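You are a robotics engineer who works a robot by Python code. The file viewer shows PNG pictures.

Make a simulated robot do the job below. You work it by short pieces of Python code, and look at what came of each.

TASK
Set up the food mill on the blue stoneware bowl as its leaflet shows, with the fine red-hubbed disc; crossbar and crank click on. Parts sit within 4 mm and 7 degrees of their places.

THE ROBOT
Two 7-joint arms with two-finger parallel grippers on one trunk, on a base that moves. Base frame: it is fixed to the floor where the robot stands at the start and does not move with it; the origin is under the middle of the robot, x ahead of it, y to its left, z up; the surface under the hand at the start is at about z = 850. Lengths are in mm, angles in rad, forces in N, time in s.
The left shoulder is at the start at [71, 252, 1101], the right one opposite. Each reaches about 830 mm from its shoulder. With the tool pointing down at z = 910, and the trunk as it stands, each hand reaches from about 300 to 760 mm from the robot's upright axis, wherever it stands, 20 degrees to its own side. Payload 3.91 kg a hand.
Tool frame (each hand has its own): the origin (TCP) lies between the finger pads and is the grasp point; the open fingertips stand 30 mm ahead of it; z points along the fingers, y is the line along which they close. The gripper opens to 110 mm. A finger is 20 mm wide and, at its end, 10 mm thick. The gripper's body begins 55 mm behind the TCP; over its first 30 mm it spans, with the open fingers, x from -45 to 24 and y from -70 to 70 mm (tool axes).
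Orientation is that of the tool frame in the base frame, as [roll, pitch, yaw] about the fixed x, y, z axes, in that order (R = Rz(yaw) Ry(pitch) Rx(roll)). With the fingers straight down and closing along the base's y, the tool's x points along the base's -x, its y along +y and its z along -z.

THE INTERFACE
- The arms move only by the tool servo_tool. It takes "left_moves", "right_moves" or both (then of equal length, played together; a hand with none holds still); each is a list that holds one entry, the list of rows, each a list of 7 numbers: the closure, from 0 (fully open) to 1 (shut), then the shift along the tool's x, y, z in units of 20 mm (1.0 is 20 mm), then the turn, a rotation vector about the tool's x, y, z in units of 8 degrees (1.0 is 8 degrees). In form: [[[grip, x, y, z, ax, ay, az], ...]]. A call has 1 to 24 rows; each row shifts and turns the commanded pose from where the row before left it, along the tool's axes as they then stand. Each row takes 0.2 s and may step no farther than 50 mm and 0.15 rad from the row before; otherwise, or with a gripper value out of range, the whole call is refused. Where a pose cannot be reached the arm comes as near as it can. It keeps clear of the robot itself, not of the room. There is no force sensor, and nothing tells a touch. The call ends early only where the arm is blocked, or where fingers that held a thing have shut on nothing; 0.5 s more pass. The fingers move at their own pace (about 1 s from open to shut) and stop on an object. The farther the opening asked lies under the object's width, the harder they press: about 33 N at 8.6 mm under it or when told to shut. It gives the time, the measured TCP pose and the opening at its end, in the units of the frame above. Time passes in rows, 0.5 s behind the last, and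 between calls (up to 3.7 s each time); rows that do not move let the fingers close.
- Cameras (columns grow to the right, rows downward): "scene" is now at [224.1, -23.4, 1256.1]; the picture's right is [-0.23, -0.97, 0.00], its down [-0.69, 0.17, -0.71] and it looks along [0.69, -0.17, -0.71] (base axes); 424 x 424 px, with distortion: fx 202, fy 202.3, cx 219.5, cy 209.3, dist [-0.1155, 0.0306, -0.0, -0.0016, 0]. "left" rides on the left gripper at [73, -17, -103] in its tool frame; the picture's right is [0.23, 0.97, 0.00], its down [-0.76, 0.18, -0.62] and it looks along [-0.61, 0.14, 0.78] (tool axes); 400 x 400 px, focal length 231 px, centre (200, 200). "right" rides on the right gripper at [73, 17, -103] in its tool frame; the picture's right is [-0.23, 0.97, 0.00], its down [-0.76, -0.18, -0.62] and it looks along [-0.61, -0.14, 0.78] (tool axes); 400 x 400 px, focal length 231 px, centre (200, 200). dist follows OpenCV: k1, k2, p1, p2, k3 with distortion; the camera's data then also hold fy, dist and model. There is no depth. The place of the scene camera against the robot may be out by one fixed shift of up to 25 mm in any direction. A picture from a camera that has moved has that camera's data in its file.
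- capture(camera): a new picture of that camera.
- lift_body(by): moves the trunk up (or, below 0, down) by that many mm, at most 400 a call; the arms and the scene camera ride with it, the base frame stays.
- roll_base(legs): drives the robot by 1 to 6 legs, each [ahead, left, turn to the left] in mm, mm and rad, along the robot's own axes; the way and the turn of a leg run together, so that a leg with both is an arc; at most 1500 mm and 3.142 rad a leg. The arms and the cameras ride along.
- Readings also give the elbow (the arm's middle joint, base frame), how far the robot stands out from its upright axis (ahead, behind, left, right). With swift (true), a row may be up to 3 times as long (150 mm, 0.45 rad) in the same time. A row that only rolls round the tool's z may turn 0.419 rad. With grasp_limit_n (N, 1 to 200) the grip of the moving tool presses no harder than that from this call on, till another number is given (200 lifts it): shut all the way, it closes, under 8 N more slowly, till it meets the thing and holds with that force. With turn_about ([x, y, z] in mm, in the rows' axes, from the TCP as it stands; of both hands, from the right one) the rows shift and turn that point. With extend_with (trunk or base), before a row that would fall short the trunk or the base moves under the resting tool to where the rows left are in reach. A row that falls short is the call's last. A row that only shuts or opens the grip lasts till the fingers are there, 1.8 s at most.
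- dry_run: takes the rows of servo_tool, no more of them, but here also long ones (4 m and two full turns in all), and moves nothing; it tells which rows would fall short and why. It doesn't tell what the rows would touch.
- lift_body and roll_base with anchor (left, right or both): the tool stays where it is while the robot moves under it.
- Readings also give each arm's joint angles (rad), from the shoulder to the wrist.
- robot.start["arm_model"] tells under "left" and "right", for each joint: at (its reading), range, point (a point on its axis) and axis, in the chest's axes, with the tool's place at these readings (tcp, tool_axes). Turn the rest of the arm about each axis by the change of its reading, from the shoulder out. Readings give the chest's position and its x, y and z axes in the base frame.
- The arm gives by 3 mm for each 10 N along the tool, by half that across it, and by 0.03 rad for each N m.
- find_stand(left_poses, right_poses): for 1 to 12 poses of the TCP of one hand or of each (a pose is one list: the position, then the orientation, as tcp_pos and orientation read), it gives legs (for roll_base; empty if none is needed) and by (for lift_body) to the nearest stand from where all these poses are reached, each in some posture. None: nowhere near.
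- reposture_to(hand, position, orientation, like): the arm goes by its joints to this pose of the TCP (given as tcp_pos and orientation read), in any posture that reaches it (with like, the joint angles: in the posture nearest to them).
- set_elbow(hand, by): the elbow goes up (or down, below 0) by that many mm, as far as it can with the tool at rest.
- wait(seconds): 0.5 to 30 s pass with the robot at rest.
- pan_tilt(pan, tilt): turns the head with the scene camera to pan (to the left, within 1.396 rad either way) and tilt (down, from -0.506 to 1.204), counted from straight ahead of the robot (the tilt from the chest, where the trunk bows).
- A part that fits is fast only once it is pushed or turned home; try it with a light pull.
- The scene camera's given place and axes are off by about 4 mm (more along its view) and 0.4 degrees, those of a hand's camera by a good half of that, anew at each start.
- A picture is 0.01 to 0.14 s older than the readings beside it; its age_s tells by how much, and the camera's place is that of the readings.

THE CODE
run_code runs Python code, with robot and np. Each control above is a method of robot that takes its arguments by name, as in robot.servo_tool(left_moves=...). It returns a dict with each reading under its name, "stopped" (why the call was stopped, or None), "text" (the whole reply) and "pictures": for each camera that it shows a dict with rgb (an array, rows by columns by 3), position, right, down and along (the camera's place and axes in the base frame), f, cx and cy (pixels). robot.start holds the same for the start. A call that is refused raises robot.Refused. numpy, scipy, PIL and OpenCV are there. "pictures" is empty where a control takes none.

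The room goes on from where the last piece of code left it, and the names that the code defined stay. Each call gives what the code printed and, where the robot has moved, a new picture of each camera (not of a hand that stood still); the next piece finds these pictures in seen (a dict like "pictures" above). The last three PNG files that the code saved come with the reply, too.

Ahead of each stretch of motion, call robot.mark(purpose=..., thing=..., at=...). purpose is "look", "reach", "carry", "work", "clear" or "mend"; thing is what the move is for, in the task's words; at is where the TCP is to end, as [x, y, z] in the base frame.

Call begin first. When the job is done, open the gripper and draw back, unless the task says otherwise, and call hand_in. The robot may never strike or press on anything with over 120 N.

Request:
begin()

```text
The code runs in /workdir/runs/start0.
clock: 0.0
left_tcp_pos: [432.9, 8.7, 1173.2]
left_orientation: [-3.141, -0.001, -3.14]
left_finger_gap: 109.8
left_joint angles: [2.66, 0.222, -1.499, 1.51, -1.016, 1.782, -1.77]
left_elbow: [346.5, 298.2, 1283.0]
right_tcp_pos: [328.4, -374.5, 1179.0]
right_orientation: [3.141, 0.0, 3.139]
right_finger_gap: 109.7
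right_joint angles: [0.597, 2.077, 0.51, 2.019, -0.838, 1.808, -2.485]
right_elbow: [81.8, -534.4, 1280.3]
trunk travel left (down, up): [-366.0, 149.0]
robot x, y, heading: [-4.2, 4.7, -0.005]
stands out: [477.0, 302.0, 358.0, 616.0]
chest position: [52.7, 0.3, 1111.1]
chest axes: [[0.869, 0.0, -0.4948], [0.0, 1.0, 0.0], [0.4948, 0.0, 0.869]]
head pan, tilt: [-0.237, 0.785]
at 0 s; pictures: scene, right, left
```

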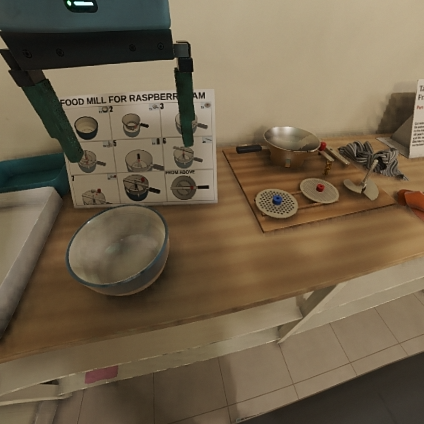

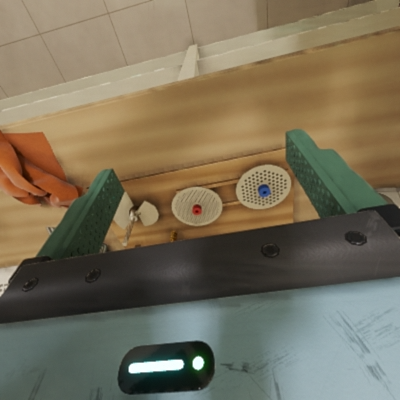

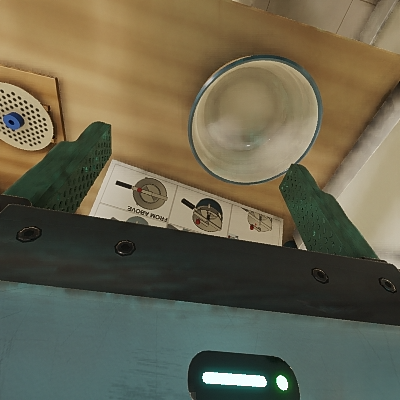

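```python
from PIL import Image
import cv2, os
print(os.getcwd())
s=robot.start
print({k:v for k,v in s.items() if k not in('pictures','text')})
for c,p in s['pictures'].items():
    print(c,{k:v for k,v in p.items() if k!='rgb'})
def up(p,box=None,k=3,name='a.png'):
    im=Image.fromarray(p['rgb'] if isinstance(p,dict) else p)
    if box: im=im.crop(box)
    im=im.resize((int(im.width*k),int(im.height*k)),Image.LANCZOS); im.save(name)
sc=s['pictures']['scene']
up(sc,None,2.5,'a.png')
up(sc,(50,80,230,220),6,'b.png')
up(sc,(215,100,424,240),5,'c.png')
```

```text
/workdir/runs/start0
{'stopped': None, 'clock': 0.0, 'left_tcp_pos': [432.9, 8.7, 1173.2], 'left_orientation': [-3.141, -0.001, -3.14], 'left_finger_gap': 109.8, 'left_joint angles': [2.66, 0.222, -1.499, 1.51, -1.016, 1.782, -1.77], 'left_elbow': [346.5, 298.2, 1283.0], 'right_tcp_pos': [328.4, -374.5, 1179.0], 'right_orientation': [3.141, 0.0, 3.139], 'right_finger_gap': 109.7, 'right_joint angles': [0.597, 2.077, 0.51, 2.019, -0.838, 1.808, -2.485], 'right_elbow': [81.8, -534.4, 1280.3], 'trunk travel left (down, up)': [-366.0, 149.0], 'robot x, y, heading': [-4.2, 4.7, -0.005], 'stands out': [477.0, 302.0, 358.0, 616.0], 'chest position': [52.7, 0.3, 1111.1], 'chest axes': [[0.869, 0.0, -0.4948], [0.0, 1.0, 0.0], [0.4948, 0.0, 0.869]], 'head pan, tilt': [-0.237, 0.785], 'arm_model': {'left': {'at': [2.66006, 0.22078, -1.49924, 1.50971, -1.01526, 1.78163, -1.76994], 'range': [[-1.15192, 2.96706], [-0.40143, 2.56563], [-2.56563, 2.56563], [0.03491, 2.51327], [-2.86234, 2.86234], [-2.00713, 2.00713], [-3.00197, 3.00197]], 'point': [[20.0, 182.0, 0.0], [20.0, 252.0, 0.0], [65.1, 273.9, 86.3], [171.5, 295.7, 294.6], [191.4, 209.9, 347.5], [205.0, 9.7, 405.8], [232.3, 9.7, 358.1]], 'axis': [[0.0, -1.0, 0.0], [-0.8863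, 0.0, 0.4631], [-0.4519, -0.219, -0.8648], [0.8913, -0.0698, -0.448], [-0.0653, 0.958, -0.2792], [0.8513, 0.1994, 0.4853], [-0.4954, 0.0008, 0.8687]], 'slides': [False, False, False, False, False, False, False], 'tcp': [299.2, 9.6, 240.8], 'tool_axes': [[-0.8687, -0.0016, -0.4954], [-0.001, 1.0, -0.0015], [0.4954, -0.0008, -0.8687]]}, 'right': {'at': [0.59638, 2.07781, 0.50964, 2.02022, -0.83758, 1.80851, -2.4857], 'range': [[-1.15192, 2.96706], [-0.40143, 2.56563], [-2.56563, 2.56563], [0.03491, 2.51327], [-2.86234, 2.86234], [-2.00713, 2.00713], [-3.00197, 3.00197]], 'point': [[20.0, -182.0, 0.0], [20.0, -252.0, 0.0], [-7.2, -339.3, 40.1], [-56.3, -535.8, 159.0], [-3.0, -498.1, 238.3], [112.6, -374.2, 360.5], [139.8, -374.2, 312.7]], 'axis': [[0.0, -1.0, 0.0], [-0.8273, 0.0, -0.5617], [-0.2727, -0.8742, 0.4017], [-0.8323, 0.4238, 0.3573], [0.5532, 0.5931, 0.585], [-0.5303, 0.7923, -0.3018], [0.4942, -0.0004, -0.8694]], 'slides': [False, False, False, False, False, False, False], 'tcp': [206.5, -374.2, 195.4], 'tool_axes': [[-0.8694, -0.0003, -0.4942], [-0.0001, 1.0, -0.0005], [0.4942, -0.0004, -0.8694]]}}}
scene {'position': array([ 224.1,  -23.4, 1256.1]), 'right': array([-0.2345, -0.9721,  0.    ]), 'down': array([-0.6879,  0.166 , -0.7066]), 'along': array([ 0.6869, -0.1657, -0.7076]), 'f': 202.0, 'cx': 219.5, 'cy': 209.3, 'fy': 202.3, 'dist': array([-0.1155,  0.0306, -0.    , -0.0016,  0.    ]), 'model': 'radial', 'age_s': 0.121}
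right {'position': array([ 255.9, -357.4, 1280.6]), 'right': array([ 2.262e-01,  9.741e-01, -5.000e-04]), 'down': array([ 0.7625, -0.1767,  0.6224]), 'along': array([ 0.6062, -0.1412, -0.7828]), 'f': 230.9, 'cx': 200.0, 'cy': 200.0, 'age_s': 0.127}
left {'position': array([ 358.3,   -7.3, 1275.1]), 'right': array([-0.2296,  0.9733, -0.0016]), 'down': array([0.7609, 0.1805, 0.6233]), 'along': array([ 0.6068,  0.1419, -0.7821]), 'f': 230.9, 'cx': 200.0, 'cy': 200.0, 'age_s': 0.105}
at 0 s; pictures: a.png, b.png, c.png
```

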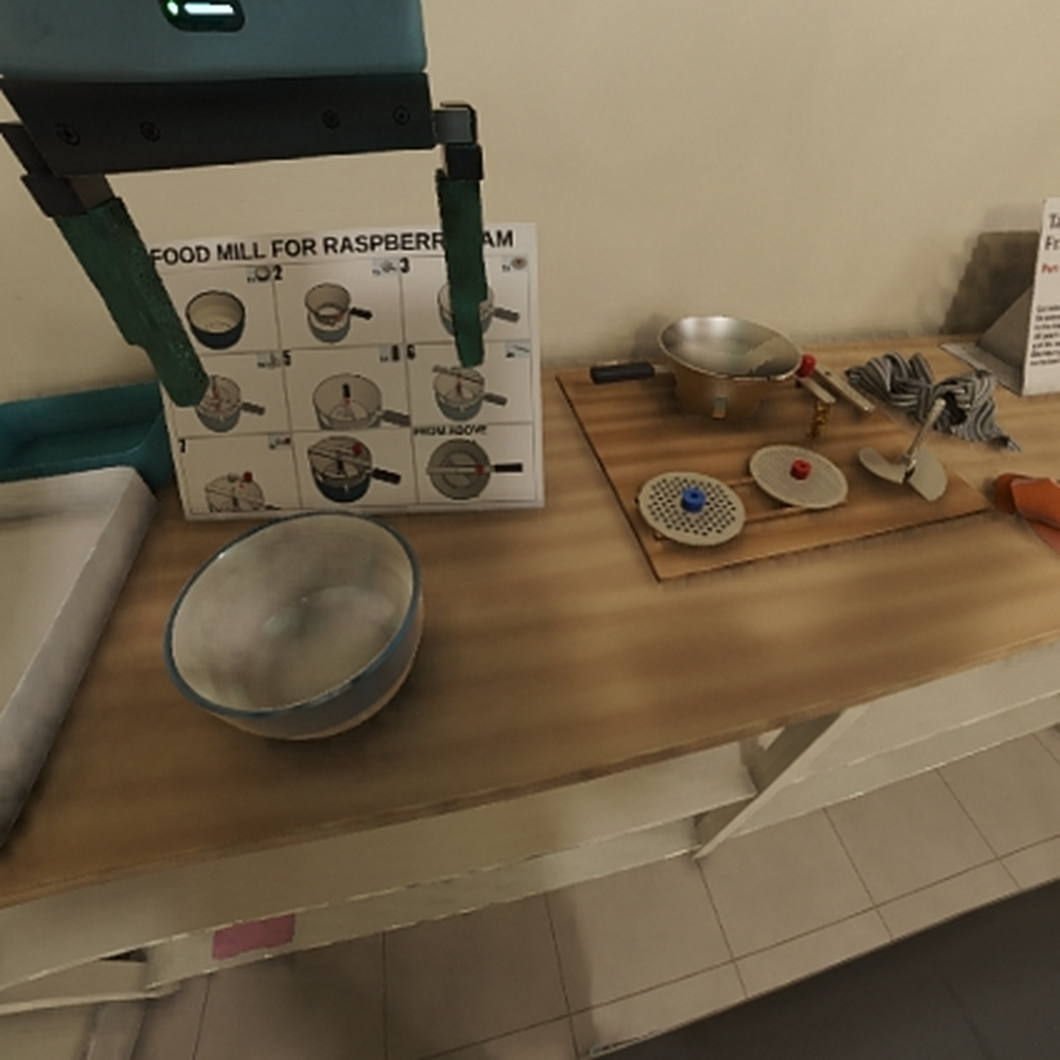

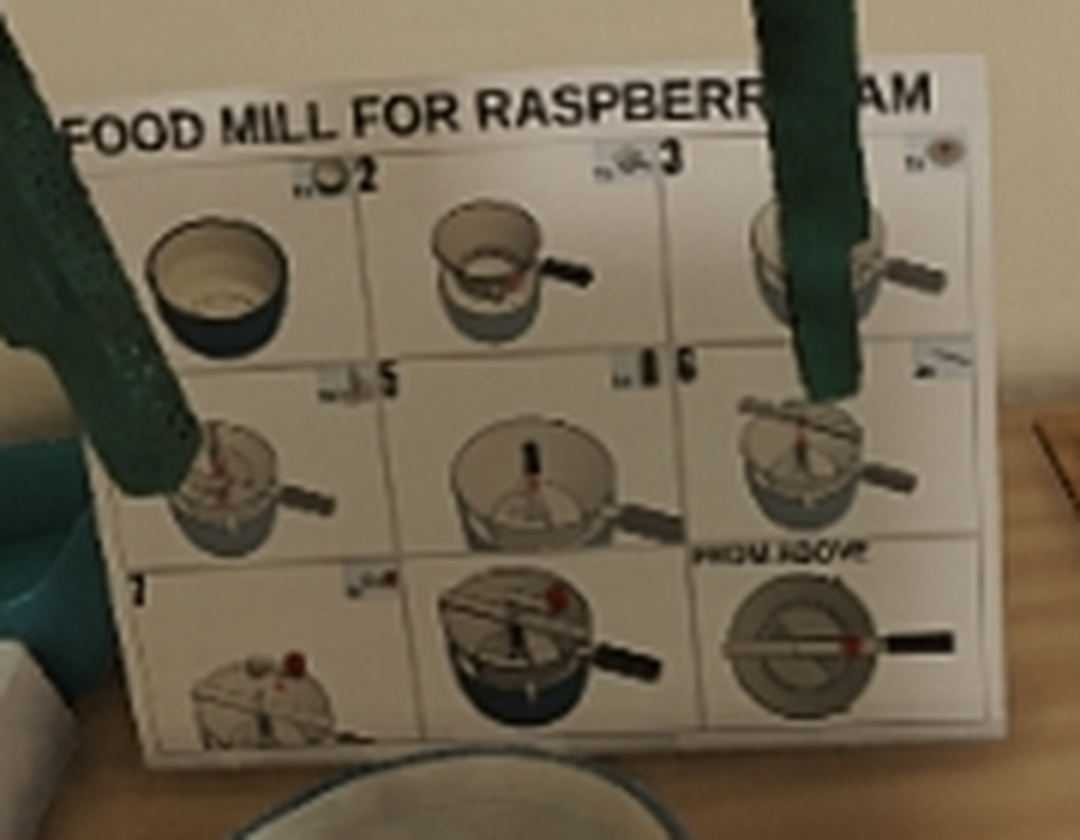

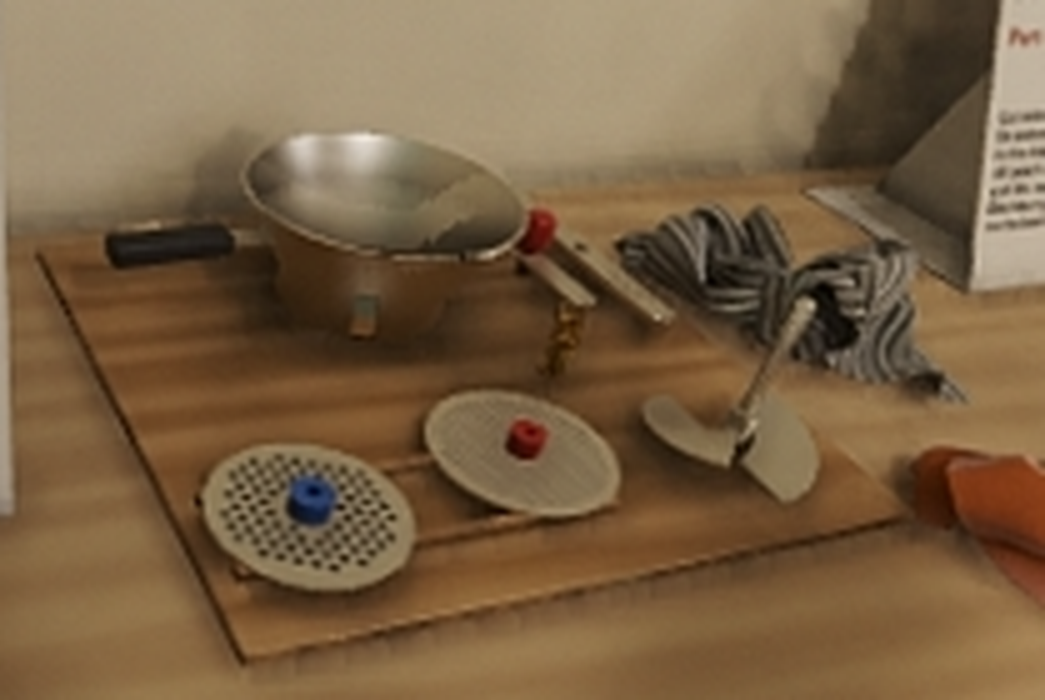

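```python
from scipy.spatial.transform import Rotation as Rot
def Kd(p):
    K=np.array([[p['f'],0,p['cx']],[0,p.get('fy',p['f']),p['cy']],[0,0,1.]])
    d=np.array(p.get('dist',np.zeros(5)),float)
    return K,d
def Rc(p): return np.array([p['right'],p['down'],p['along']],float)
def ray(p,u,v):
    K,d=Kd(p)
    n=cv2.undistortPointsIter(np.array([[[u,v]]],float),K,d,None,None,(3,100,1e-9))[0,0]
    r=Rc(p).T@np.array([n[0],n[1],1]); return r/np.linalg.norm(r)
def atz(p,u,v,z):
    r=ray(p,u,v); o=np.array(p['position'],float); return o+r*(z-o[2])/r[2]
def proj(p,P):
    P=np.atleast_2d(np.array(P,float)); K,d=Kd(p)
    c=(P-np.array(p['position']))@Rc(p).T
    uv,_=cv2.projectPoints(c,np.zeros(3),np.zeros(3),K,d); return uv[:,0]
def tri(obs):
    A=np.zeros((3,3));b=np.zeros(3)
    for p,u,v in obs:
        r=ray(p,u,v);M=np.eye(3)-np.outer(r,r);A+=M;b+=M@np.array(p['position'],float)
    X=np.linalg.solve(A,b)
    return X,[np.round(proj(p,X)[0]-[u,v],2) for p,u,v in obs]
np.set_printoptions(precision=2,suppress=True)
P0=s['pictures']
up(P0['right'],(90,130,330,270),4.5,'a.png')
im=Image.fromarray(P0['left']['rgb']).crop((80,140,300,260)).rotate(180).resize((1100,600),Image.LANCZOS);im.save('b.png')
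up(P0['left'],(170,40,340,200),6,'c.png')
print('red',tri([(sc,215+527/5,100+432/5),(P0['right'],197,209)]))
print('blue',tri([(sc,215+313/5,100+489/5),(P0['right'],264.5,191),(P0['left'],11,121)]))
for u,v in [(222.5,151),(263.5,232),(396,204)]: print(atz(sc,u,v,858))
```

```text
red (array([ 611.22, -444.19,  869.08]), [array([1.12, 2.76]), array([1.34, 3.66])])
blue (array([ 575.59, -284.55,  884.99]), [array([4.37, 3.13]), array([2.67, 1.82]), array([3.69, 4.75])])
[ 924.78 -204.78  858.  ]
[ 505.99 -205.59  858.  ]
[ 503.68 -659.38  858.  ]
at 0 s; pictures: a.png, b.png, c.png
```

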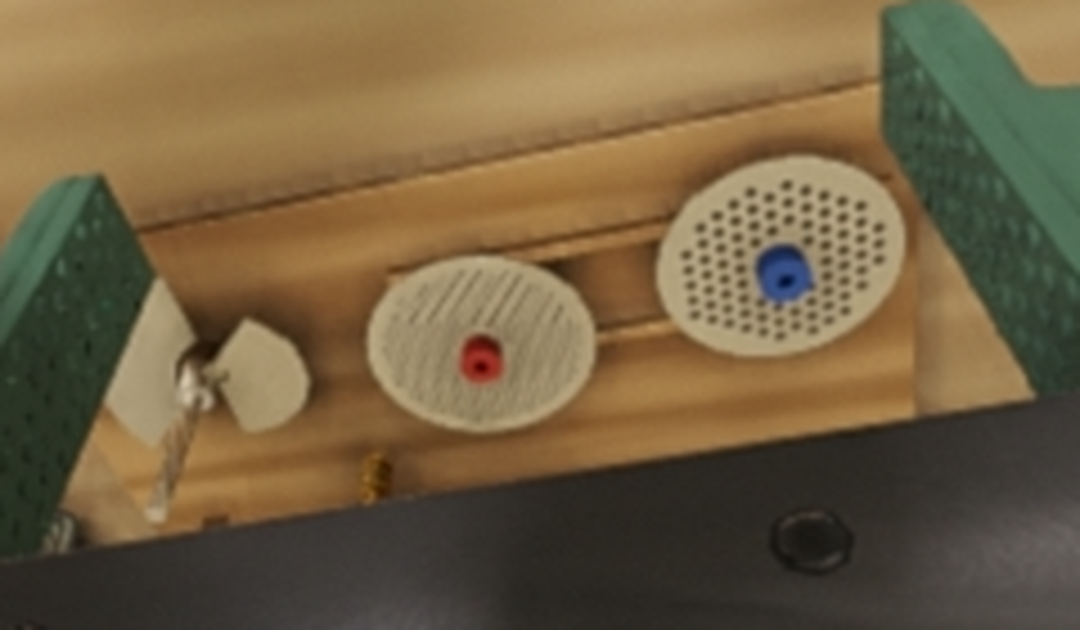

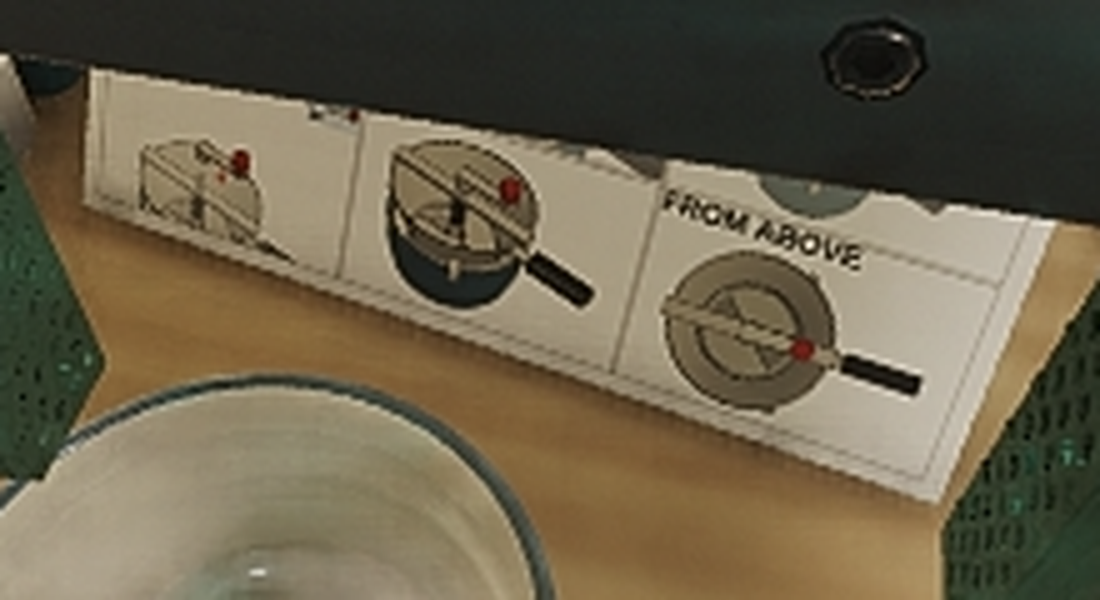

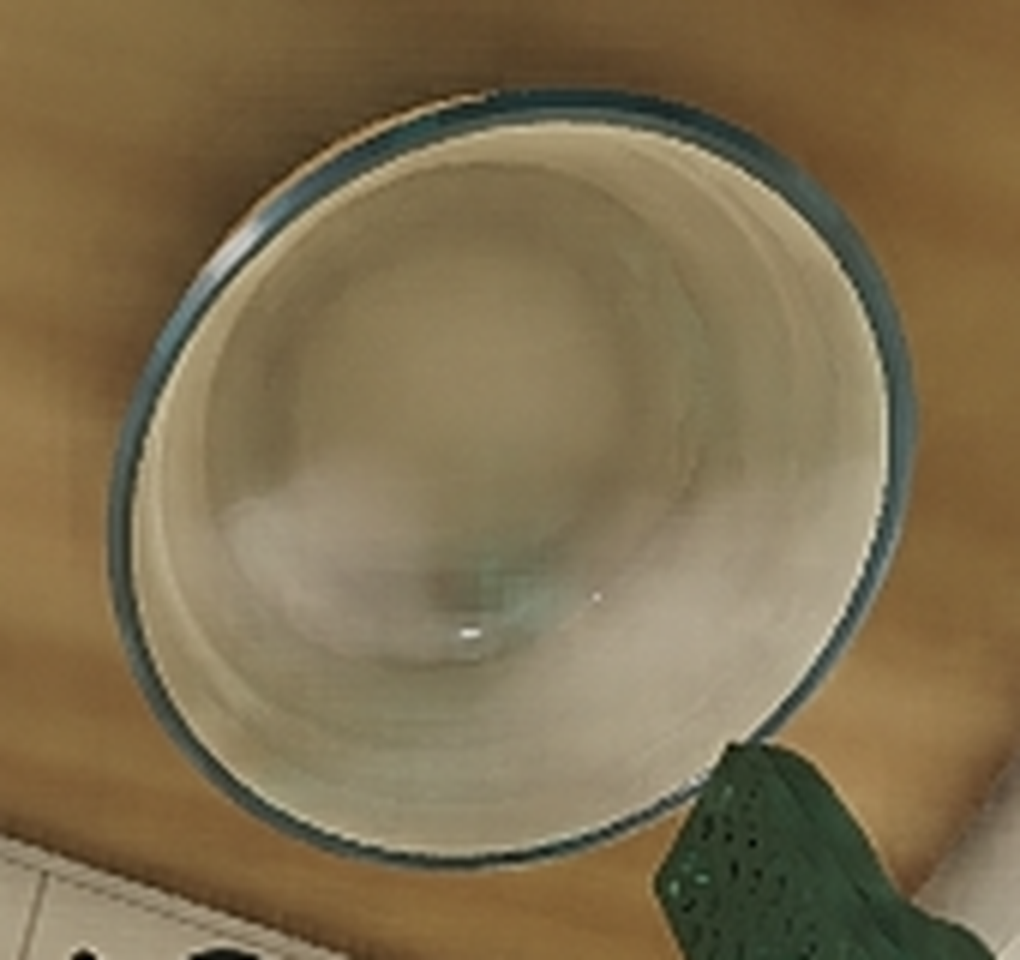

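```python
def cap(c,n=4):
    ps=[robot.capture(camera=c)['pictures'][c] for i in range(n)]
    p=dict(ps[-1]); p['rgb']=np.mean([q['rgb'].astype(float) for q in ps],0).round().astype(np.uint8)
    return p
r=robot.capture(camera='scene'); print(r['text'])
S0=cap('scene'); L0=cap('left'); R0=cap('right')
print(np.abs(S0['rgb'].astype(float)-sc['rgb']).mean())
from PIL import ImageDraw
def zoom(p,box,k=None,name='a.png',pts=None,lines=None,gam=1.0,grid=10,rot=False):
    x0,y0,x1,y1=[int(b) for b in box]
    if k is None: k=1000/max(x1-x0,y1-y0)
    a=(255*(p['rgb']/255.)**gam).astype(np.uint8)
    im=Image.fromarray(a).crop((x0,y0,x1,y1)).resize((int((x1-x0)*k),int((y1-y0)*k)),Image.BICUBIC)
    d=ImageDraw.Draw(im)
    T=lambda u,v:((u-x0+.5)*k,(v-y0+.5)*k)
    if lines is not None:
        cols=['lime','cyan','magenta','yellow','orange','red']
        for i,l in enumerate(lines):
            d.line([T(*q) for q in l],fill=cols[i%6],width=1)
    if pts is not None:
        for q in pts:
            x,y=T(*q); d.ellipse((x-2,y-2,x+2,y+2),fill='lime')
    if grid:
        for u in range((x0//grid+1)*grid,x1,grid):
            x,_=T(u,0); d.line((x,0,x,8),fill='yellow'); d.text((x+2,8),str(u),fill='yellow')
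        for v in range((y0//grid+1)*grid,y1,grid):
            _,y=T(0,v); d.line((0,y,8,y),fill='yellow'); d.text((10,y-5),str(v),fill='yellow')
    im.save(name); print(name,'u=%g+X/%g, v=%g+Y/%g'%(x0-.5,k,y0-.5,k))
zoom(S0,(0,20,220,180),5,'a.png',gam=.6)
zoom(S0,(300,125,400,215),10,'b.png',gam=.7)
zoom(S0,(55,195,180,305),8,'c.png',gam=.7)
```

```text
taken
0.6813664412009018
a.png u=-0.5+X/5, v=19.5+Y/5
b.png u=299.5+X/10, v=124.5+Y/10
c.png u=54.5+X/8, v=194.5+Y/8
at 0 s; pictures: a.png, b.png, c.png
```

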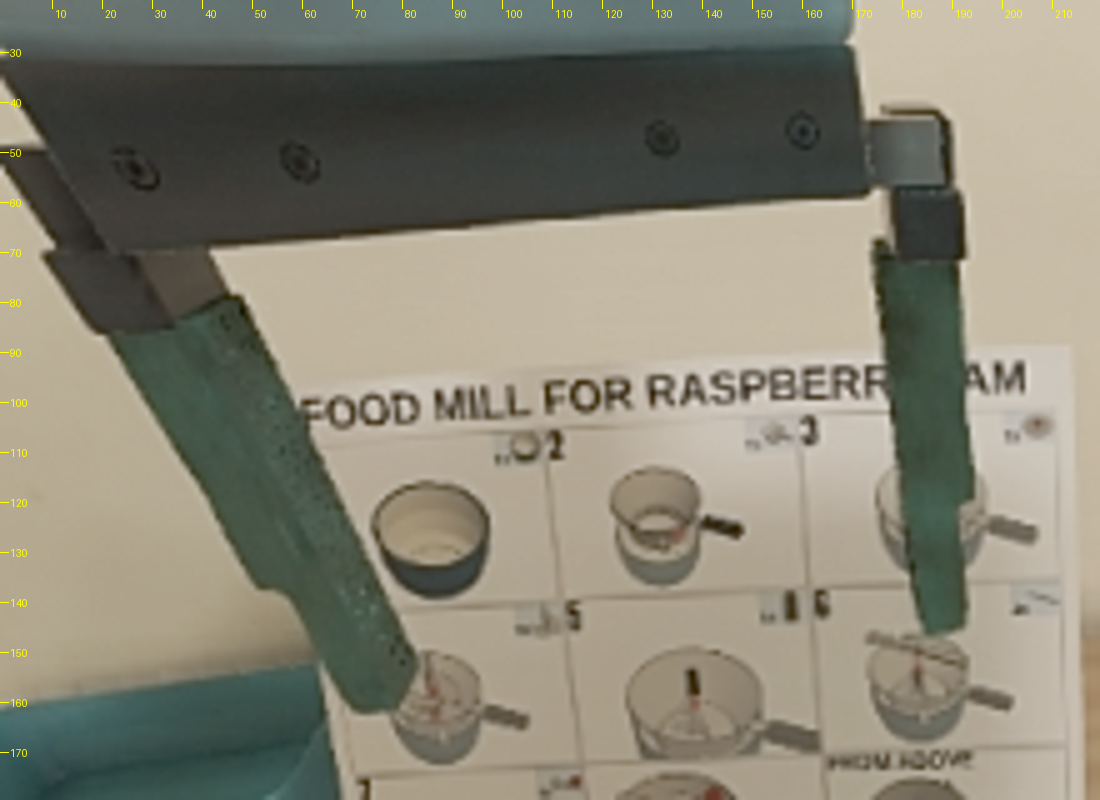

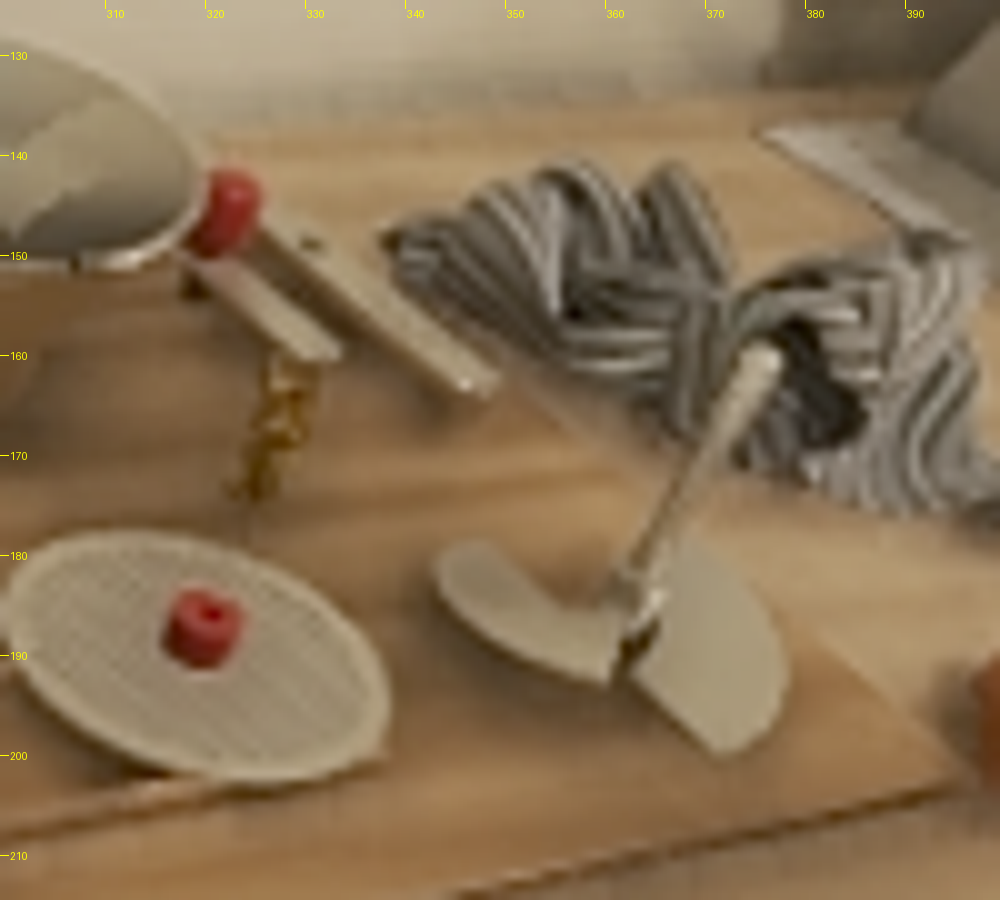

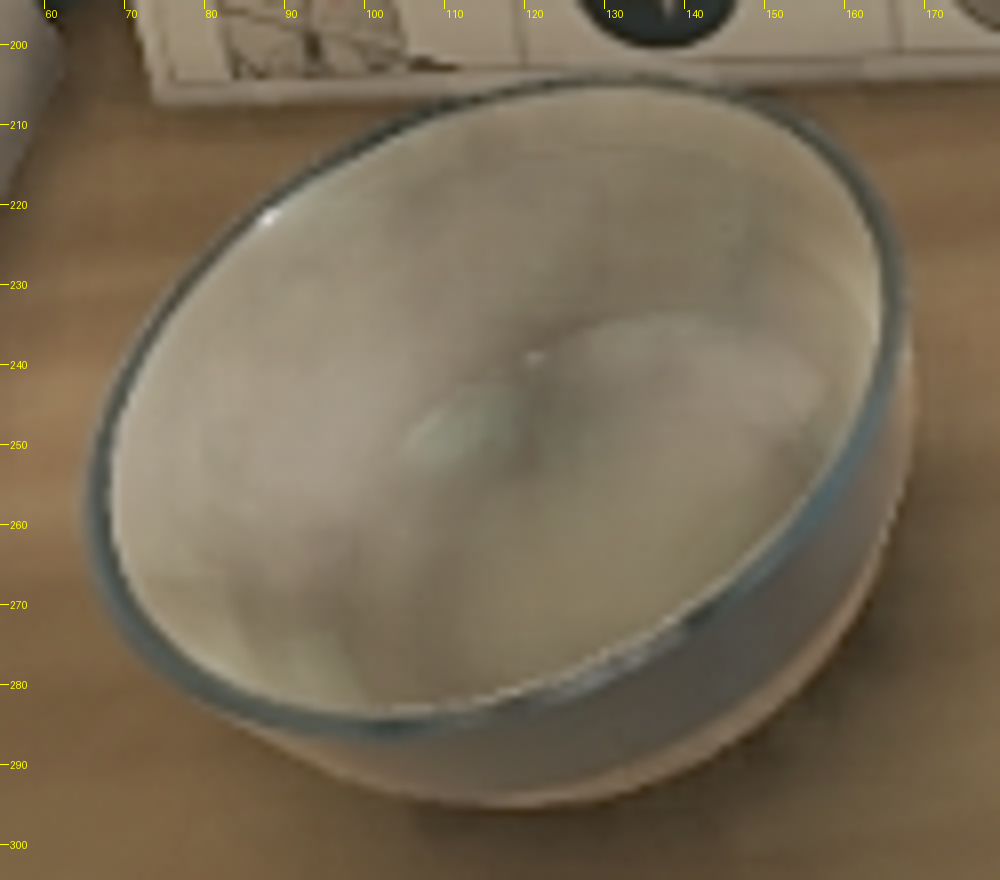

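```python
from scipy.optimize import least_squares
from scipy.ndimage import map_coordinates, gaussian_filter1d
def samp(img,uv): return np.stack([map_coordinates(img[...,c].astype(float),[uv[...,1],uv[...,0]],order=1,mode='nearest') for c in range(3)],-1)
def circ(C,r,n=72,a0=0,a1=2*np.pi,R=np.eye(3)):
    t=np.linspace(a0,a1,n); return np.array(C,float)+r*np.c_[np.cos(t),np.sin(t),0*t]@R.T
def snap(p,uv,w=3,wt=(1,1,1),sign=0):
    # snap closed/open curve to the strongest edge along outward normal
    t=np.gradient(uv,axis=0); n=np.c_[t[:,1],-t[:,0]]; n/=np.linalg.norm(n,axis=1)[:,None]
    if np.mean(np.sum(n*(uv-uv.mean(0)),1))<0:n=-n
    ss=np.arange(-w-2,w+2.01,.1)
    g=samp(p['rgb'],uv[:,None]+n[:,None]*ss[None,:,None])@np.array(wt,float)
    d=gaussian_filter1d(g,5,axis=1,order=1)[:,20:-20]; ss=ss[20:-20]
    d=np.abs(d) if sign==0 else d*sign
    i=d.argmax(1); return uv+n*ss[i][:,None], d.max(1)
def ell(pts,n=60):
    (cx,cy),(a,b),ang=cv2.fitEllipse(np.array(pts,np.float32)); t=np.linspace(0,2*np.pi,n,endpoint=False);A=np.radians(ang)
    return np.c_[a/2*np.cos(t),b/2*np.sin(t)]@np.array([[np.cos(A),np.sin(A)],[-np.sin(A),np.cos(A)]])+[cx,cy]
def cdist(p,C,r,uv,R=np.eye(3)):
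    q=proj(p,circ(C,r,361,R=R)); d=np.linalg.norm(uv[:,None]-q[None,:-1],axis=2); i=d.argmin(1)
    t=q[(i+1)%360]-q[(i-1)%360]; n=np.c_[t[:,1],-t[:,0]]; n/=np.linalg.norm(n,axis=1)[:,None]
    return np.sum((uv-q[i])*n,1)
def Z(pts,x0,y0,k): return np.array(pts,float)/k+[x0-.5,y0-.5]
bS,_=snap(S0,ell(Z([(110,500),(620,86),(880,290),(400,712),(270,215),(700,602),(200,665)],55,195,8)),1.5,(1,0,0),-1)
bL,_=snap(L0,ell(Z([(132,520),(560,122),(888,430),(450,853),(250,250),(780,700),(200,745)],170,40,6)),1.5,(1,0,0),-1)
rS,_=snap(S0,ell(Z([(0,615),(130,530),(390,705),(260,783),(300,585),(90,728)],300,125,10)),1.5,(0,0,1),-1)
rR,_=snap(R0,ell(Z([(367,340),(482,256),(597,345),(482,432),(400,280),(562,406)],90,130,4.5)),2,(0,0,1),-1)
uR,_=snap(R0,ell(Z([(657,275),(800,154),(905,240),(765,356),(700,192),(865,315)],90,130,4.5)),2,(0,0,1),-1)
uS,_=snap(S0,ell(Z([(203,505),(290,444),(415,535),(325,591),(375,473),(240,562)],215,100,5)),2,(0,0,1),-1)
zoom(S0,(240,170,350,230),None,'a.png',pts=np.r_[rS,uS])
zoom(L0,(0,50,130,270),None,'b.png',gam=.7)
zoom(L0,(270,200,400,310),None,'c.png',gam=.6)
```

```text
a.png u=239.5+X/9.09091, v=169.5+Y/9.09091
b.png u=-0.5+X/4.54545, v=49.5+Y/4.54545
c.png u=269.5+X/7.69231, v=199.5+Y/7.69231
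at 0 s; pictures: a.png, b.png, c.png
```

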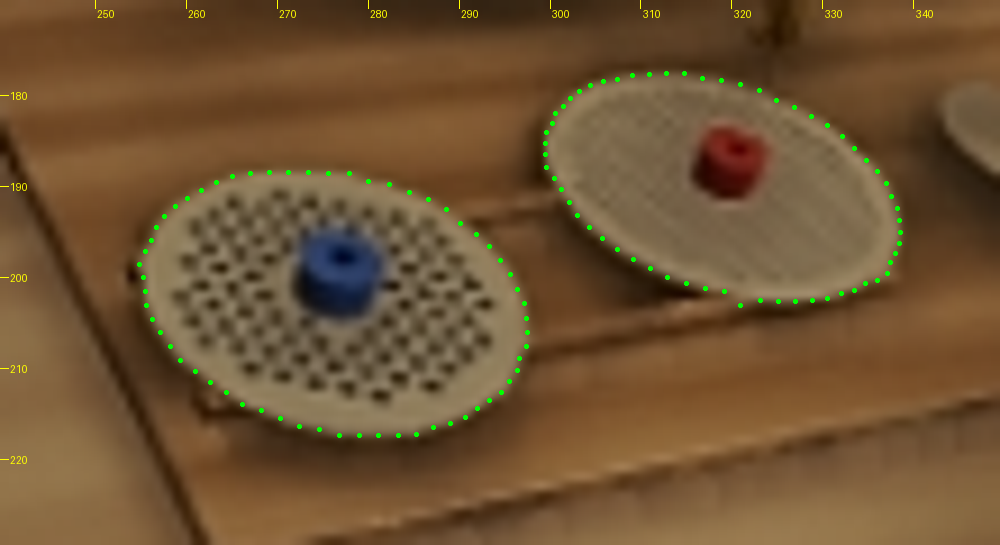

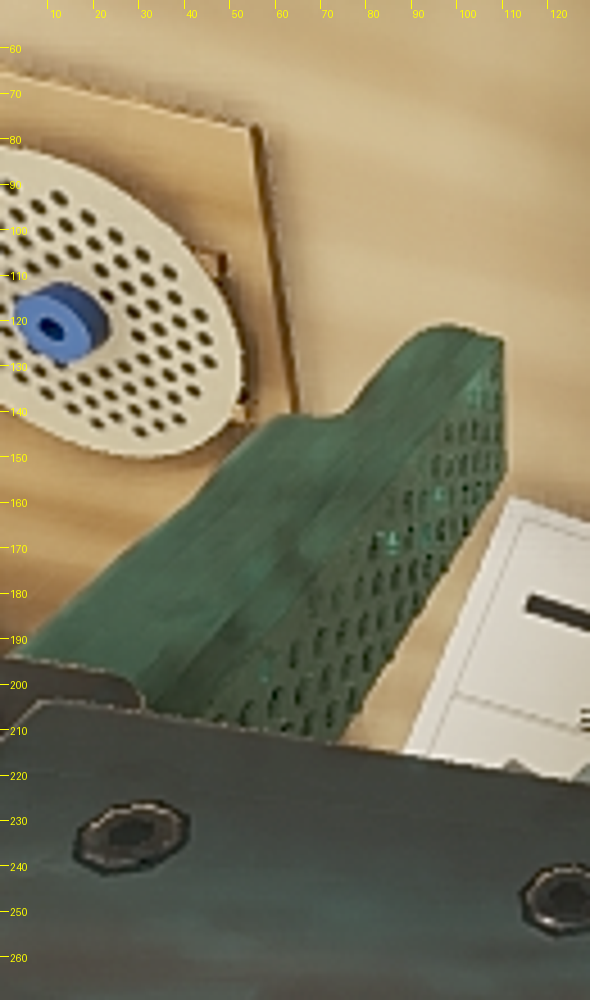

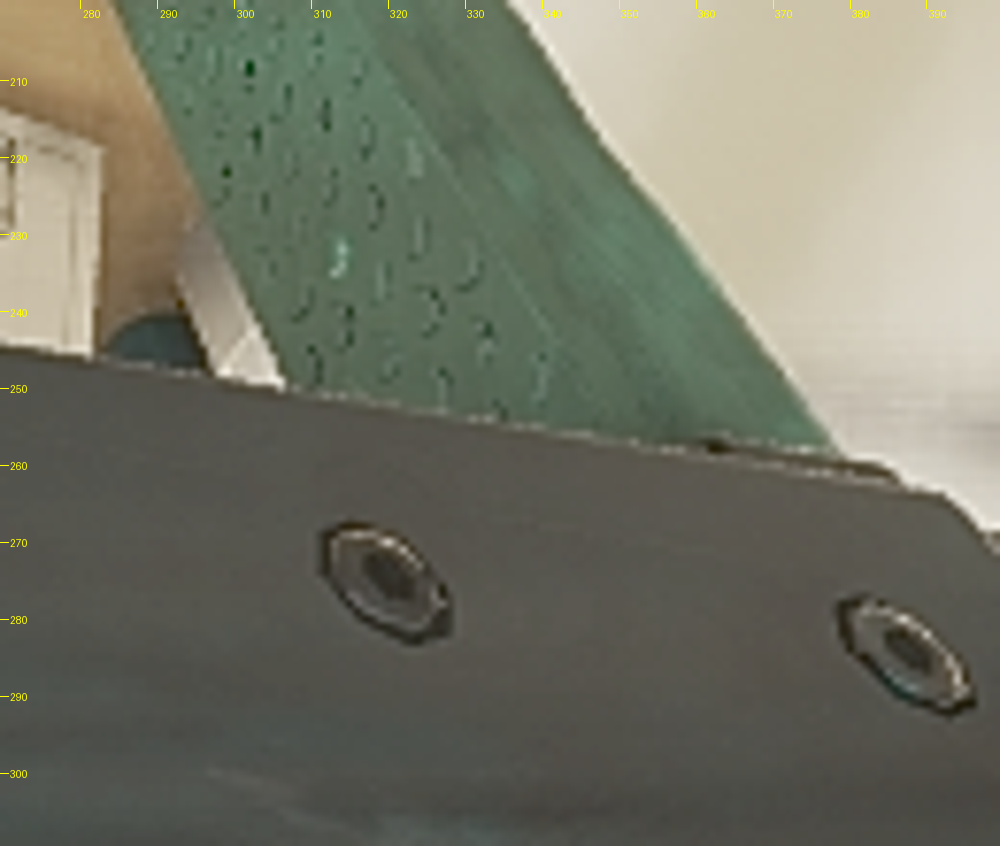

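```python
def adj(p,d):
    q=dict(p); q['position']=np.array(p['position'])+d[:3]; M=Rot.from_rotvec(np.radians(d[3:6])).as_matrix()
    for k in('right','down','along'): q[k]=M@np.array(p[k])
    return q
pts=[ # scene,left,right
 [(26.7,53.3),(387.3,284.7),None],[(59.7,52),(319.8,275.3),None],[(131.9,47.2),(124.8,247.5),None],[(160.1,45.8),(28.5,233.7),None],
 [(277.2,197.7),(11.1,121.7),(264.0,191.7)],[(320.6,185.8),None,(196.4,211.0)],
 [(73.5,207.3),(283,219),None],[(217.3,202.3),(112,158.7),None],[(263.5,231.8),(54.5,77.5),None]]
def f(x):
    cs=[adj(S0,x[:6]),adj(L0,x[6:12]),adj(R0,x[12:18])]
    res=[x[:3]/15,x[3:6]/.3,x[6:9]/1.5,x[9:12]/.2,x[12:15]/1.5,x[15:18]/.2]
    res+=[cdist(cs[0],x[18:21],x[21],bS)/1.2,cdist(cs[1],x[18:21],x[21],bL)/1.2]
    res+=[cdist(cs[0],x[22:25],x[25],rS)/1.2,cdist(cs[2],x[22:25],x[25],rR)/1.2]
    C=[x[26],x[27],x[24]]
    res+=[cdist(cs[0],C,x[25],uS)/1.2,cdist(cs[2],C,x[25],uR)/1.2]
    for i,o in enumerate(pts):
        for c,uv in zip(cs,o):
            if uv: res.append((proj(c,x[28+3*i:31+3*i])[0]-uv)/.5)
    return np.concatenate(res)
X0=[tri([(c,*uv) for c,uv in zip((S0,L0,R0),o) if uv])[0] for o in pts]
x0=np.r_[np.zeros(18),530,100,940,90,611,-444,870,55,575,-284,np.ravel(X0)]
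o=least_squares(f,x0,loss='soft_l1',diff_step=None); x=o.x
print(o.cost,x[:18].reshape(3,6),x[18:28],x[28:].reshape(-1,3),sep='\n'); print(f(x)[-38:])
dS=x[:6].copy(); S0c=adj(S0,dS)
for u,v in [(0,362),(200,309),(423,253)]: print('edge',atz(S0c,u,v,850))
for u,v in [(220,146),(330,136)]: print('wall',atz(S0c,u,v,850))
zoom(S0,(230,115,340,180),None,'a.png',gam=.6)
```

```text
9.549501121854101
[[-12.19 -11.43  -2.15  -0.19   0.48  -0.01]
 [  1.04  -0.2   -0.49   0.25  -0.14   0.06]
 [ -0.88   0.29   0.52   0.02   0.04   0.03]]
[ 469.84   98.61  950.88   89.46  593.85 -444.41  867.66   59.67  573.49
 -289.33]
[[ 403.88   56.18 1239.7 ]
 [ 403.96   35.44 1239.79]
 [ 404.16  -14.65 1239.83]
 [ 404.39  -35.34 1239.7 ]
 [ 573.7  -289.39  880.65]
 [ 592.31 -443.79  883.23]
 [ 696.14  284.72  857.96]
 [ 625.48 -129.62  851.12]
 [ 492.29 -220.15  852.73]]
[-0.03 -0.02 -0.02 -0.01 -0.29 -0.08 -0.11 -0.05 -0.02  0.01 -0.01  0.
  0.04 -0.04  0.01 -0.01  0.17  0.93 -0.18  0.35  0.19  0.06  0.03  0.08
  0.02  0.06 -0.06 -0.   -0.05 -0.01 -0.42  0.22 -0.3   0.05  0.56 -0.33
  0.35 -0.08]
edge [329.37 317.96 850.  ]
edge [345.02 -30.63 850.  ]
edge [ 327.1  -598.64  850.  ]
wall [ 952.52 -218.03  850.  ]
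wall [ 951.85 -757.4   850.  ]
a.png u=229.5+X/9.09091, v=114.5+Y/9.09091
at 0 s; pictures: a.png
```

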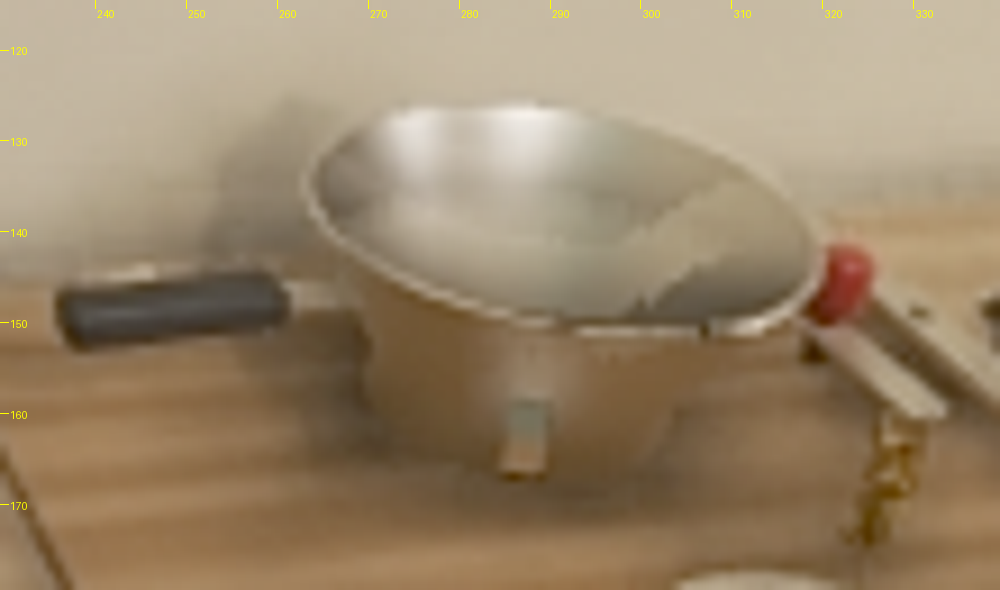

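```python
mS=ell(Z([(303,182),(520,103),(825,265),(660,338),(440,302),(720,150),(360,125)],230,115,9.0909))
for z in (930,940,950,960):
    o=least_squares(lambda x:cdist(S0c,[x[0],x[1],z],x[2],mS),[780,-440,95]);print(z,o.x,o.cost)
for n,u,v,zs in [('foot',287,167,(853,870,890)),('hend',236,149,(890,910,930)),('hroot',261,147,(890,910,930)),('spring',324.5,173,(853,)),('knob',321.5,149,(870,880)),('crank hub',331.5,159.5,(870,880)),('bar hole',330.5,148.7,(870,880)),('bar end',347.5,163,(870,880)),('blade',361.5,190,(865,875)),('top',375.6,160.5,(950,970,990))]:
    print(n,[atz(S0c,u,v,z) for z in zs])
print(tri([(S0c,375.6,160.5),(R0,124,244)]))
def Rt(yaw=0,tilt=0,tdir=0):
    # yaw: deg from default (tool x -> -x); tilt: fingers lean toward azimuth tdir
    R=Rot.from_euler('z',yaw,degrees=True).as_matrix()@np.diag([-1.,1,-1])
    a=np.radians(tdir); ax=np.cross([0,0,-1.],[np.cos(a),np.sin(a),0])
    return Rot.from_rotvec(ax*np.radians(tilt)).as_matrix()@R
def pose(P,R): return [float(v) for v in P]+[float(v) for v in Rot.from_matrix(R).as_euler('xyz')]
for ps in ([pose((800,-640,890),Rt())],[pose((800,-640,890),Rt()),pose((470,98,1100),Rt(90))],[pose((800,-640,890),Rt(0,25,0)),pose((470,98,1100),Rt(90,25,90))],[pose((594,-444,900),Rt()),pose((470,98,1100),Rt(90))]):
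    r=robot.find_stand(right_poses=ps); print(r['text'])
```

```text
930 [ 818.26 -452.62  103.98] 2.15114654709523
940 [ 799.54 -439.73  100.77] 2.151146547095278
950 [ 780.82 -426.83   97.56] 2.1511465470952422
960 [ 762.1  -413.93   94.35] 2.1511465470952773
foot [array([ 746.55, -416.41,  853.  ]), array([ 723.88, -400.23,  870.  ]), array([ 697.22, -381.2 ,  890.  ])]
hend [array([ 844.5 , -251.35,  890.  ]), array([ 809.73, -239.45,  910.  ]), array([ 774.97, -227.55,  930.  ])]
hroot [array([ 839.86, -347.45,  890.  ]), array([ 805.35, -330.28,  910.  ]), array([ 770.84, -313.1 ,  930.  ])]
spring [array([ 684.78, -535.37,  853.  ])]
knob [array([ 814.78, -605.3 ,  870.  ]), array([ 799.08, -590.44,  880.  ])]
crank hub [array([ 736.55, -596.55,  870.  ]), array([ 722.88, -581.92,  880.  ])]
bar hole [array([ 810.57, -646.63,  870.  ]), array([ 794.98, -630.69,  880.  ])]
bar end [array([ 703.58, -645.65,  870.  ]), array([ 690.78, -629.74,  880.  ])]
blade [array([ 562.99, -590.42,  865.  ]), array([ 553.97, -576.13,  875.  ])]
top [array([ 596.49, -625.71,  950.  ]), array([ 571.18, -586.83,  970.  ]), array([ 545.88, -547.95,  990.  ])]
(array([ 573.67, -590.2 ,  968.46]), [array([-0.04, -0.13]), array([-0.04, -0.18])])
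legs: [[0.0, -525.0, 0.0], [0.0, 0.0, 1.047]]
by: 0.0
legs: [[0.0, -375.0, 0.0], [0.0, 0.0, 1.047]]
by: 0.0
legs: [[0.0, -300.0, 0.0], [0.0, 0.0, 1.047]]
by: 0.0
legs: [[0.0, 0.0, 0.524]]
by: 0.0
at 0 s; pictures: scene
```

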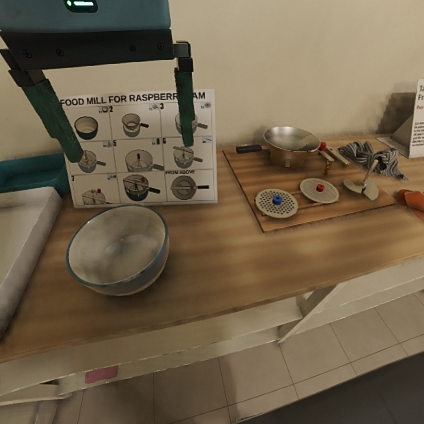

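```python
AM=s['arm_model']
def rodr(a,t):
    K=np.array([[0,-a[2],a[1]],[a[2],0,-a[0]],[-a[1],a[0],0]]); return np.eye(3)+np.sin(t)*K+(1-np.cos(t))*K@K
_M={h:dict(at=np.array(m['at']),pt=np.array(m['point']),ax=np.array(m['axis'])/np.linalg.norm(m['axis'],axis=1)[:,None],tcp=np.array(m['tcp']),R=np.array(m['tool_axes']).T,rg=np.array(m['range'])) for h,m in AM.items()}
def fk(h,q,full=False):
    m=_M[h]; R=np.eye(3); t=np.zeros(3); ps=[];axs=[]
    for i in range(7):
        ps.append(R@m['pt'][i]+t); axs.append(R@m['ax'][i])
        Q=rodr(m['ax'][i],q[i]-m['at'][i]); t=t+R@(m['pt'][i]-Q@m['pt'][i]); R=R@Q
    P=R@m['tcp']+t; RR=R@m['R']
    return (P,RR,np.array(ps),np.array(axs)) if full else (P,RR)
C0=np.array(s['chest position']); CR0=np.array(s['chest axes']).T
def chest(bx,by,hd,dz=0):
    Rz=Rot.from_euler('z',hd,degrees=True).as_matrix(); return Rz@C0+[bx,by,dz],Rz@CR0
def ik(h,P,R,ch,q0=None,it=60):
    m=_M[h]; Pc=ch[1].T@(np.array(P,float)-ch[0]); Rc_=ch[1].T@R
    q=np.array(m['at'] if q0 is None else q0,float); lo=m['rg'][:,0]+.03; hi=m['rg'][:,1]-.03
    for k in range(it):
        p,r,ps,ax=fk(h,q,True); e=np.r_[(Pc-p)/300,Rot.from_matrix(Rc_@r.T).as_rotvec()]
        if np.linalg.norm(e)<1e-3:break
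        J=np.r_[np.cross(ax,p-ps).T/300,ax.T]; w=np.ones(7)
        for _ in range(3):
            dq=(J*w).T@np.linalg.solve((J*w)@(J*w).T+1e-3*np.eye(6),e)
            bad=((q<=lo)&(dq<0))|((q>=hi)&(dq>0))
            if not bad.any():break
            w[bad]=0
        q=np.clip(q+dq*min(1,.4/np.abs(dq).max()),lo,hi)
    return q,np.linalg.norm(e)
for h in _M:
    pt=_M[h]['pt'];print(np.linalg.norm(pt[3]-pt[1]),np.linalg.norm(pt[5]-pt[3]),np.linalg.norm(_M[h]['tcp']-pt[5]))
    p,r=fk(h,s[h+'_joint angles']);print(C0+CR0@p,CR0@r)
q=_M['right']['at'].copy()
for e in (.035,.3,.5,1,2.5):
    q[3]=e;ps=fk('right',q,True)[2];print(e,np.linalg.norm(ps[5]-ps[1]))
T={'bar':((800,-635,895),Rt()),'crank':((770,-590,895),Rt()),'spring':((685,-535,910),Rt()),'blade':((570,-590,970),Rt()),'disc':((594,-444,900),Rt()),'bowl lo':((470,98,980),Rt(90)),'bowl hi':((470,98,1150),Rt(90))}
for b in [(0,-300,0),(0,-300,20),(0,-300,30),(0,-400,30),(0,-300,45),(0,-400,45),(0,-375,60)]:
    ch=chest(*b); sh=ch[0]+ch[1]@_M['right']['pt'][1]
    print(b,sh,{k:int(np.linalg.norm(np.array(P)-R[:,2]*190-sh)) for k,(P,R) in T.items()})
```

```text
334.1423349412642 308.6805630421197 189.99644733520677
[ 432.12   10.38 1172.47] [[-1. -0.  0.]
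 [-0.  1. -0.]
 [-0. -0. -1.]]
334.1334015030523 308.61629898629786 189.93477827928197
[ 329.11 -374.05 1179.11] [[-1.  0.  0.]
 [ 0.  1.  0.]
 [-0.  0. -1.]]
0.035 640.8872788901966
0.3 641.7330580209424
0.5 634.9274229122747
1 590.5102560557746
2.5 259.9080120676666
(0, -300, 0) [  70.08 -551.7  1101.2 ] {'bar': 734, 'crank': 701, 'spring': 615, 'blade': 504, 'disc': 534, 'bowl lo': 766, 'bowl hi': 799}
(0, -300, 20) [ 151.94 -512.55 1101.2 ] {'bar': 659, 'crank': 623, 'spring': 533, 'blade': 429, 'disc': 447, 'bowl lo': 691, 'bowl hi': 728}
(0, -300, 30) [ 186.54 -482.94 1101.2 ] {'bar': 632, 'crank': 593, 'spring': 501, 'blade': 402, 'disc': 409, 'bowl lo': 650, 'bowl hi': 689}
(0, -400, 30) [ 186.54 -582.94 1101.2 ] {'bar': 615, 'crank': 583, 'spring': 500, 'blade': 388, 'disc': 430, 'bowl lo': 740, 'bowl hi': 775}
(0, -300, 45) [ 227.53 -428.42 1101.2 ] {'bar': 608, 'crank': 566, 'spring': 469, 'blade': 383, 'disc': 366, 'bowl lo': 583, 'bowl hi': 626}
(0, -400, 45) [ 227.53 -528.42 1101.2 ] {'bar': 582, 'crank': 546, 'spring': 457, 'blade': 352, 'disc': 376, 'bowl lo': 675, 'bowl hi': 712}
(0, -375, 60) [ 253.02 -440.16 1101.2 ] {'bar': 580, 'crank': 538, 'spring': 442, 'blade': 355, 'disc': 341, 'bowl lo': 584, 'bowl hi': 627}
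at 0 s; pictures: none, as the robot has not moved
```

```python
for u,v in [(250,423),(330,388),(423,352)]: print('dark',atz(S0c,u,v,0),atz(S0c,u,v,300))
for u,v in [(60,392),(278,342),(423,285)]: print('low edge',atz(S0c,u,v,0),atz(S0c,u,v,100),atz(S0c,u,v,200))
zoom(S0,(0,250,424,424),None,'a.png',gam=.55,grid=20)
for ps in ([pose((900,-250,950),Rt(180))],[pose((800,-640,890),Rt(180)),pose((470,98,1130),Rt(-90)),pose((594,-444,900),Rt(180))],[pose((780,-250,900),Rt(180))]):
    print(robot.find_stand(right_poses=ps)['text'])
for X in (690,720,740,770,800):
    print(X,robot.find_stand(right_poses=[pose((X,-250,900),Rt(180))],left_poses=[pose((X,250,900),Rt(180))])['text'])
```

```text
dark [  68.47 -150.02    0.  ] [ 102.79 -122.46  300.  ]
dark [  82.12 -573.63    0.  ] [ 113.17 -444.73  300.  ]
dark [   75.3  -1170.07     0.  ] [ 107.99 -898.47  300.  ]
low edge [376.11 715.15  -0.  ] [363.01 655.34 100.  ] [349.92 595.53 200.  ]
low edge [ 343.29 -404.68    0.  ] [ 332.81 -375.18  100.  ] [ 322.34 -345.69  200.  ]
low edge [  368.46 -1536.33     0.  ] [  355.97 -1416.59   100.  ] [  343.49 -1296.84   200.  ]
a.png u=-0.5+X/2.35849, v=249.5+Y/2.35849
legs: None
by: None
legs: [[0.0, -450.0, 0.0], [0.0, 0.0, 1.571]]
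by: 0.0
legs: [[0.0, -150.0, 0.0], [0.0, 0.0, 1.047]]
by: 0.0
690 legs: []
by: -100.0
720 legs: None
by: None
740 legs: None
by: None
770 legs: None
by: None
800 legs: None
by: None
at 0 s; pictures: scene, a.png
```

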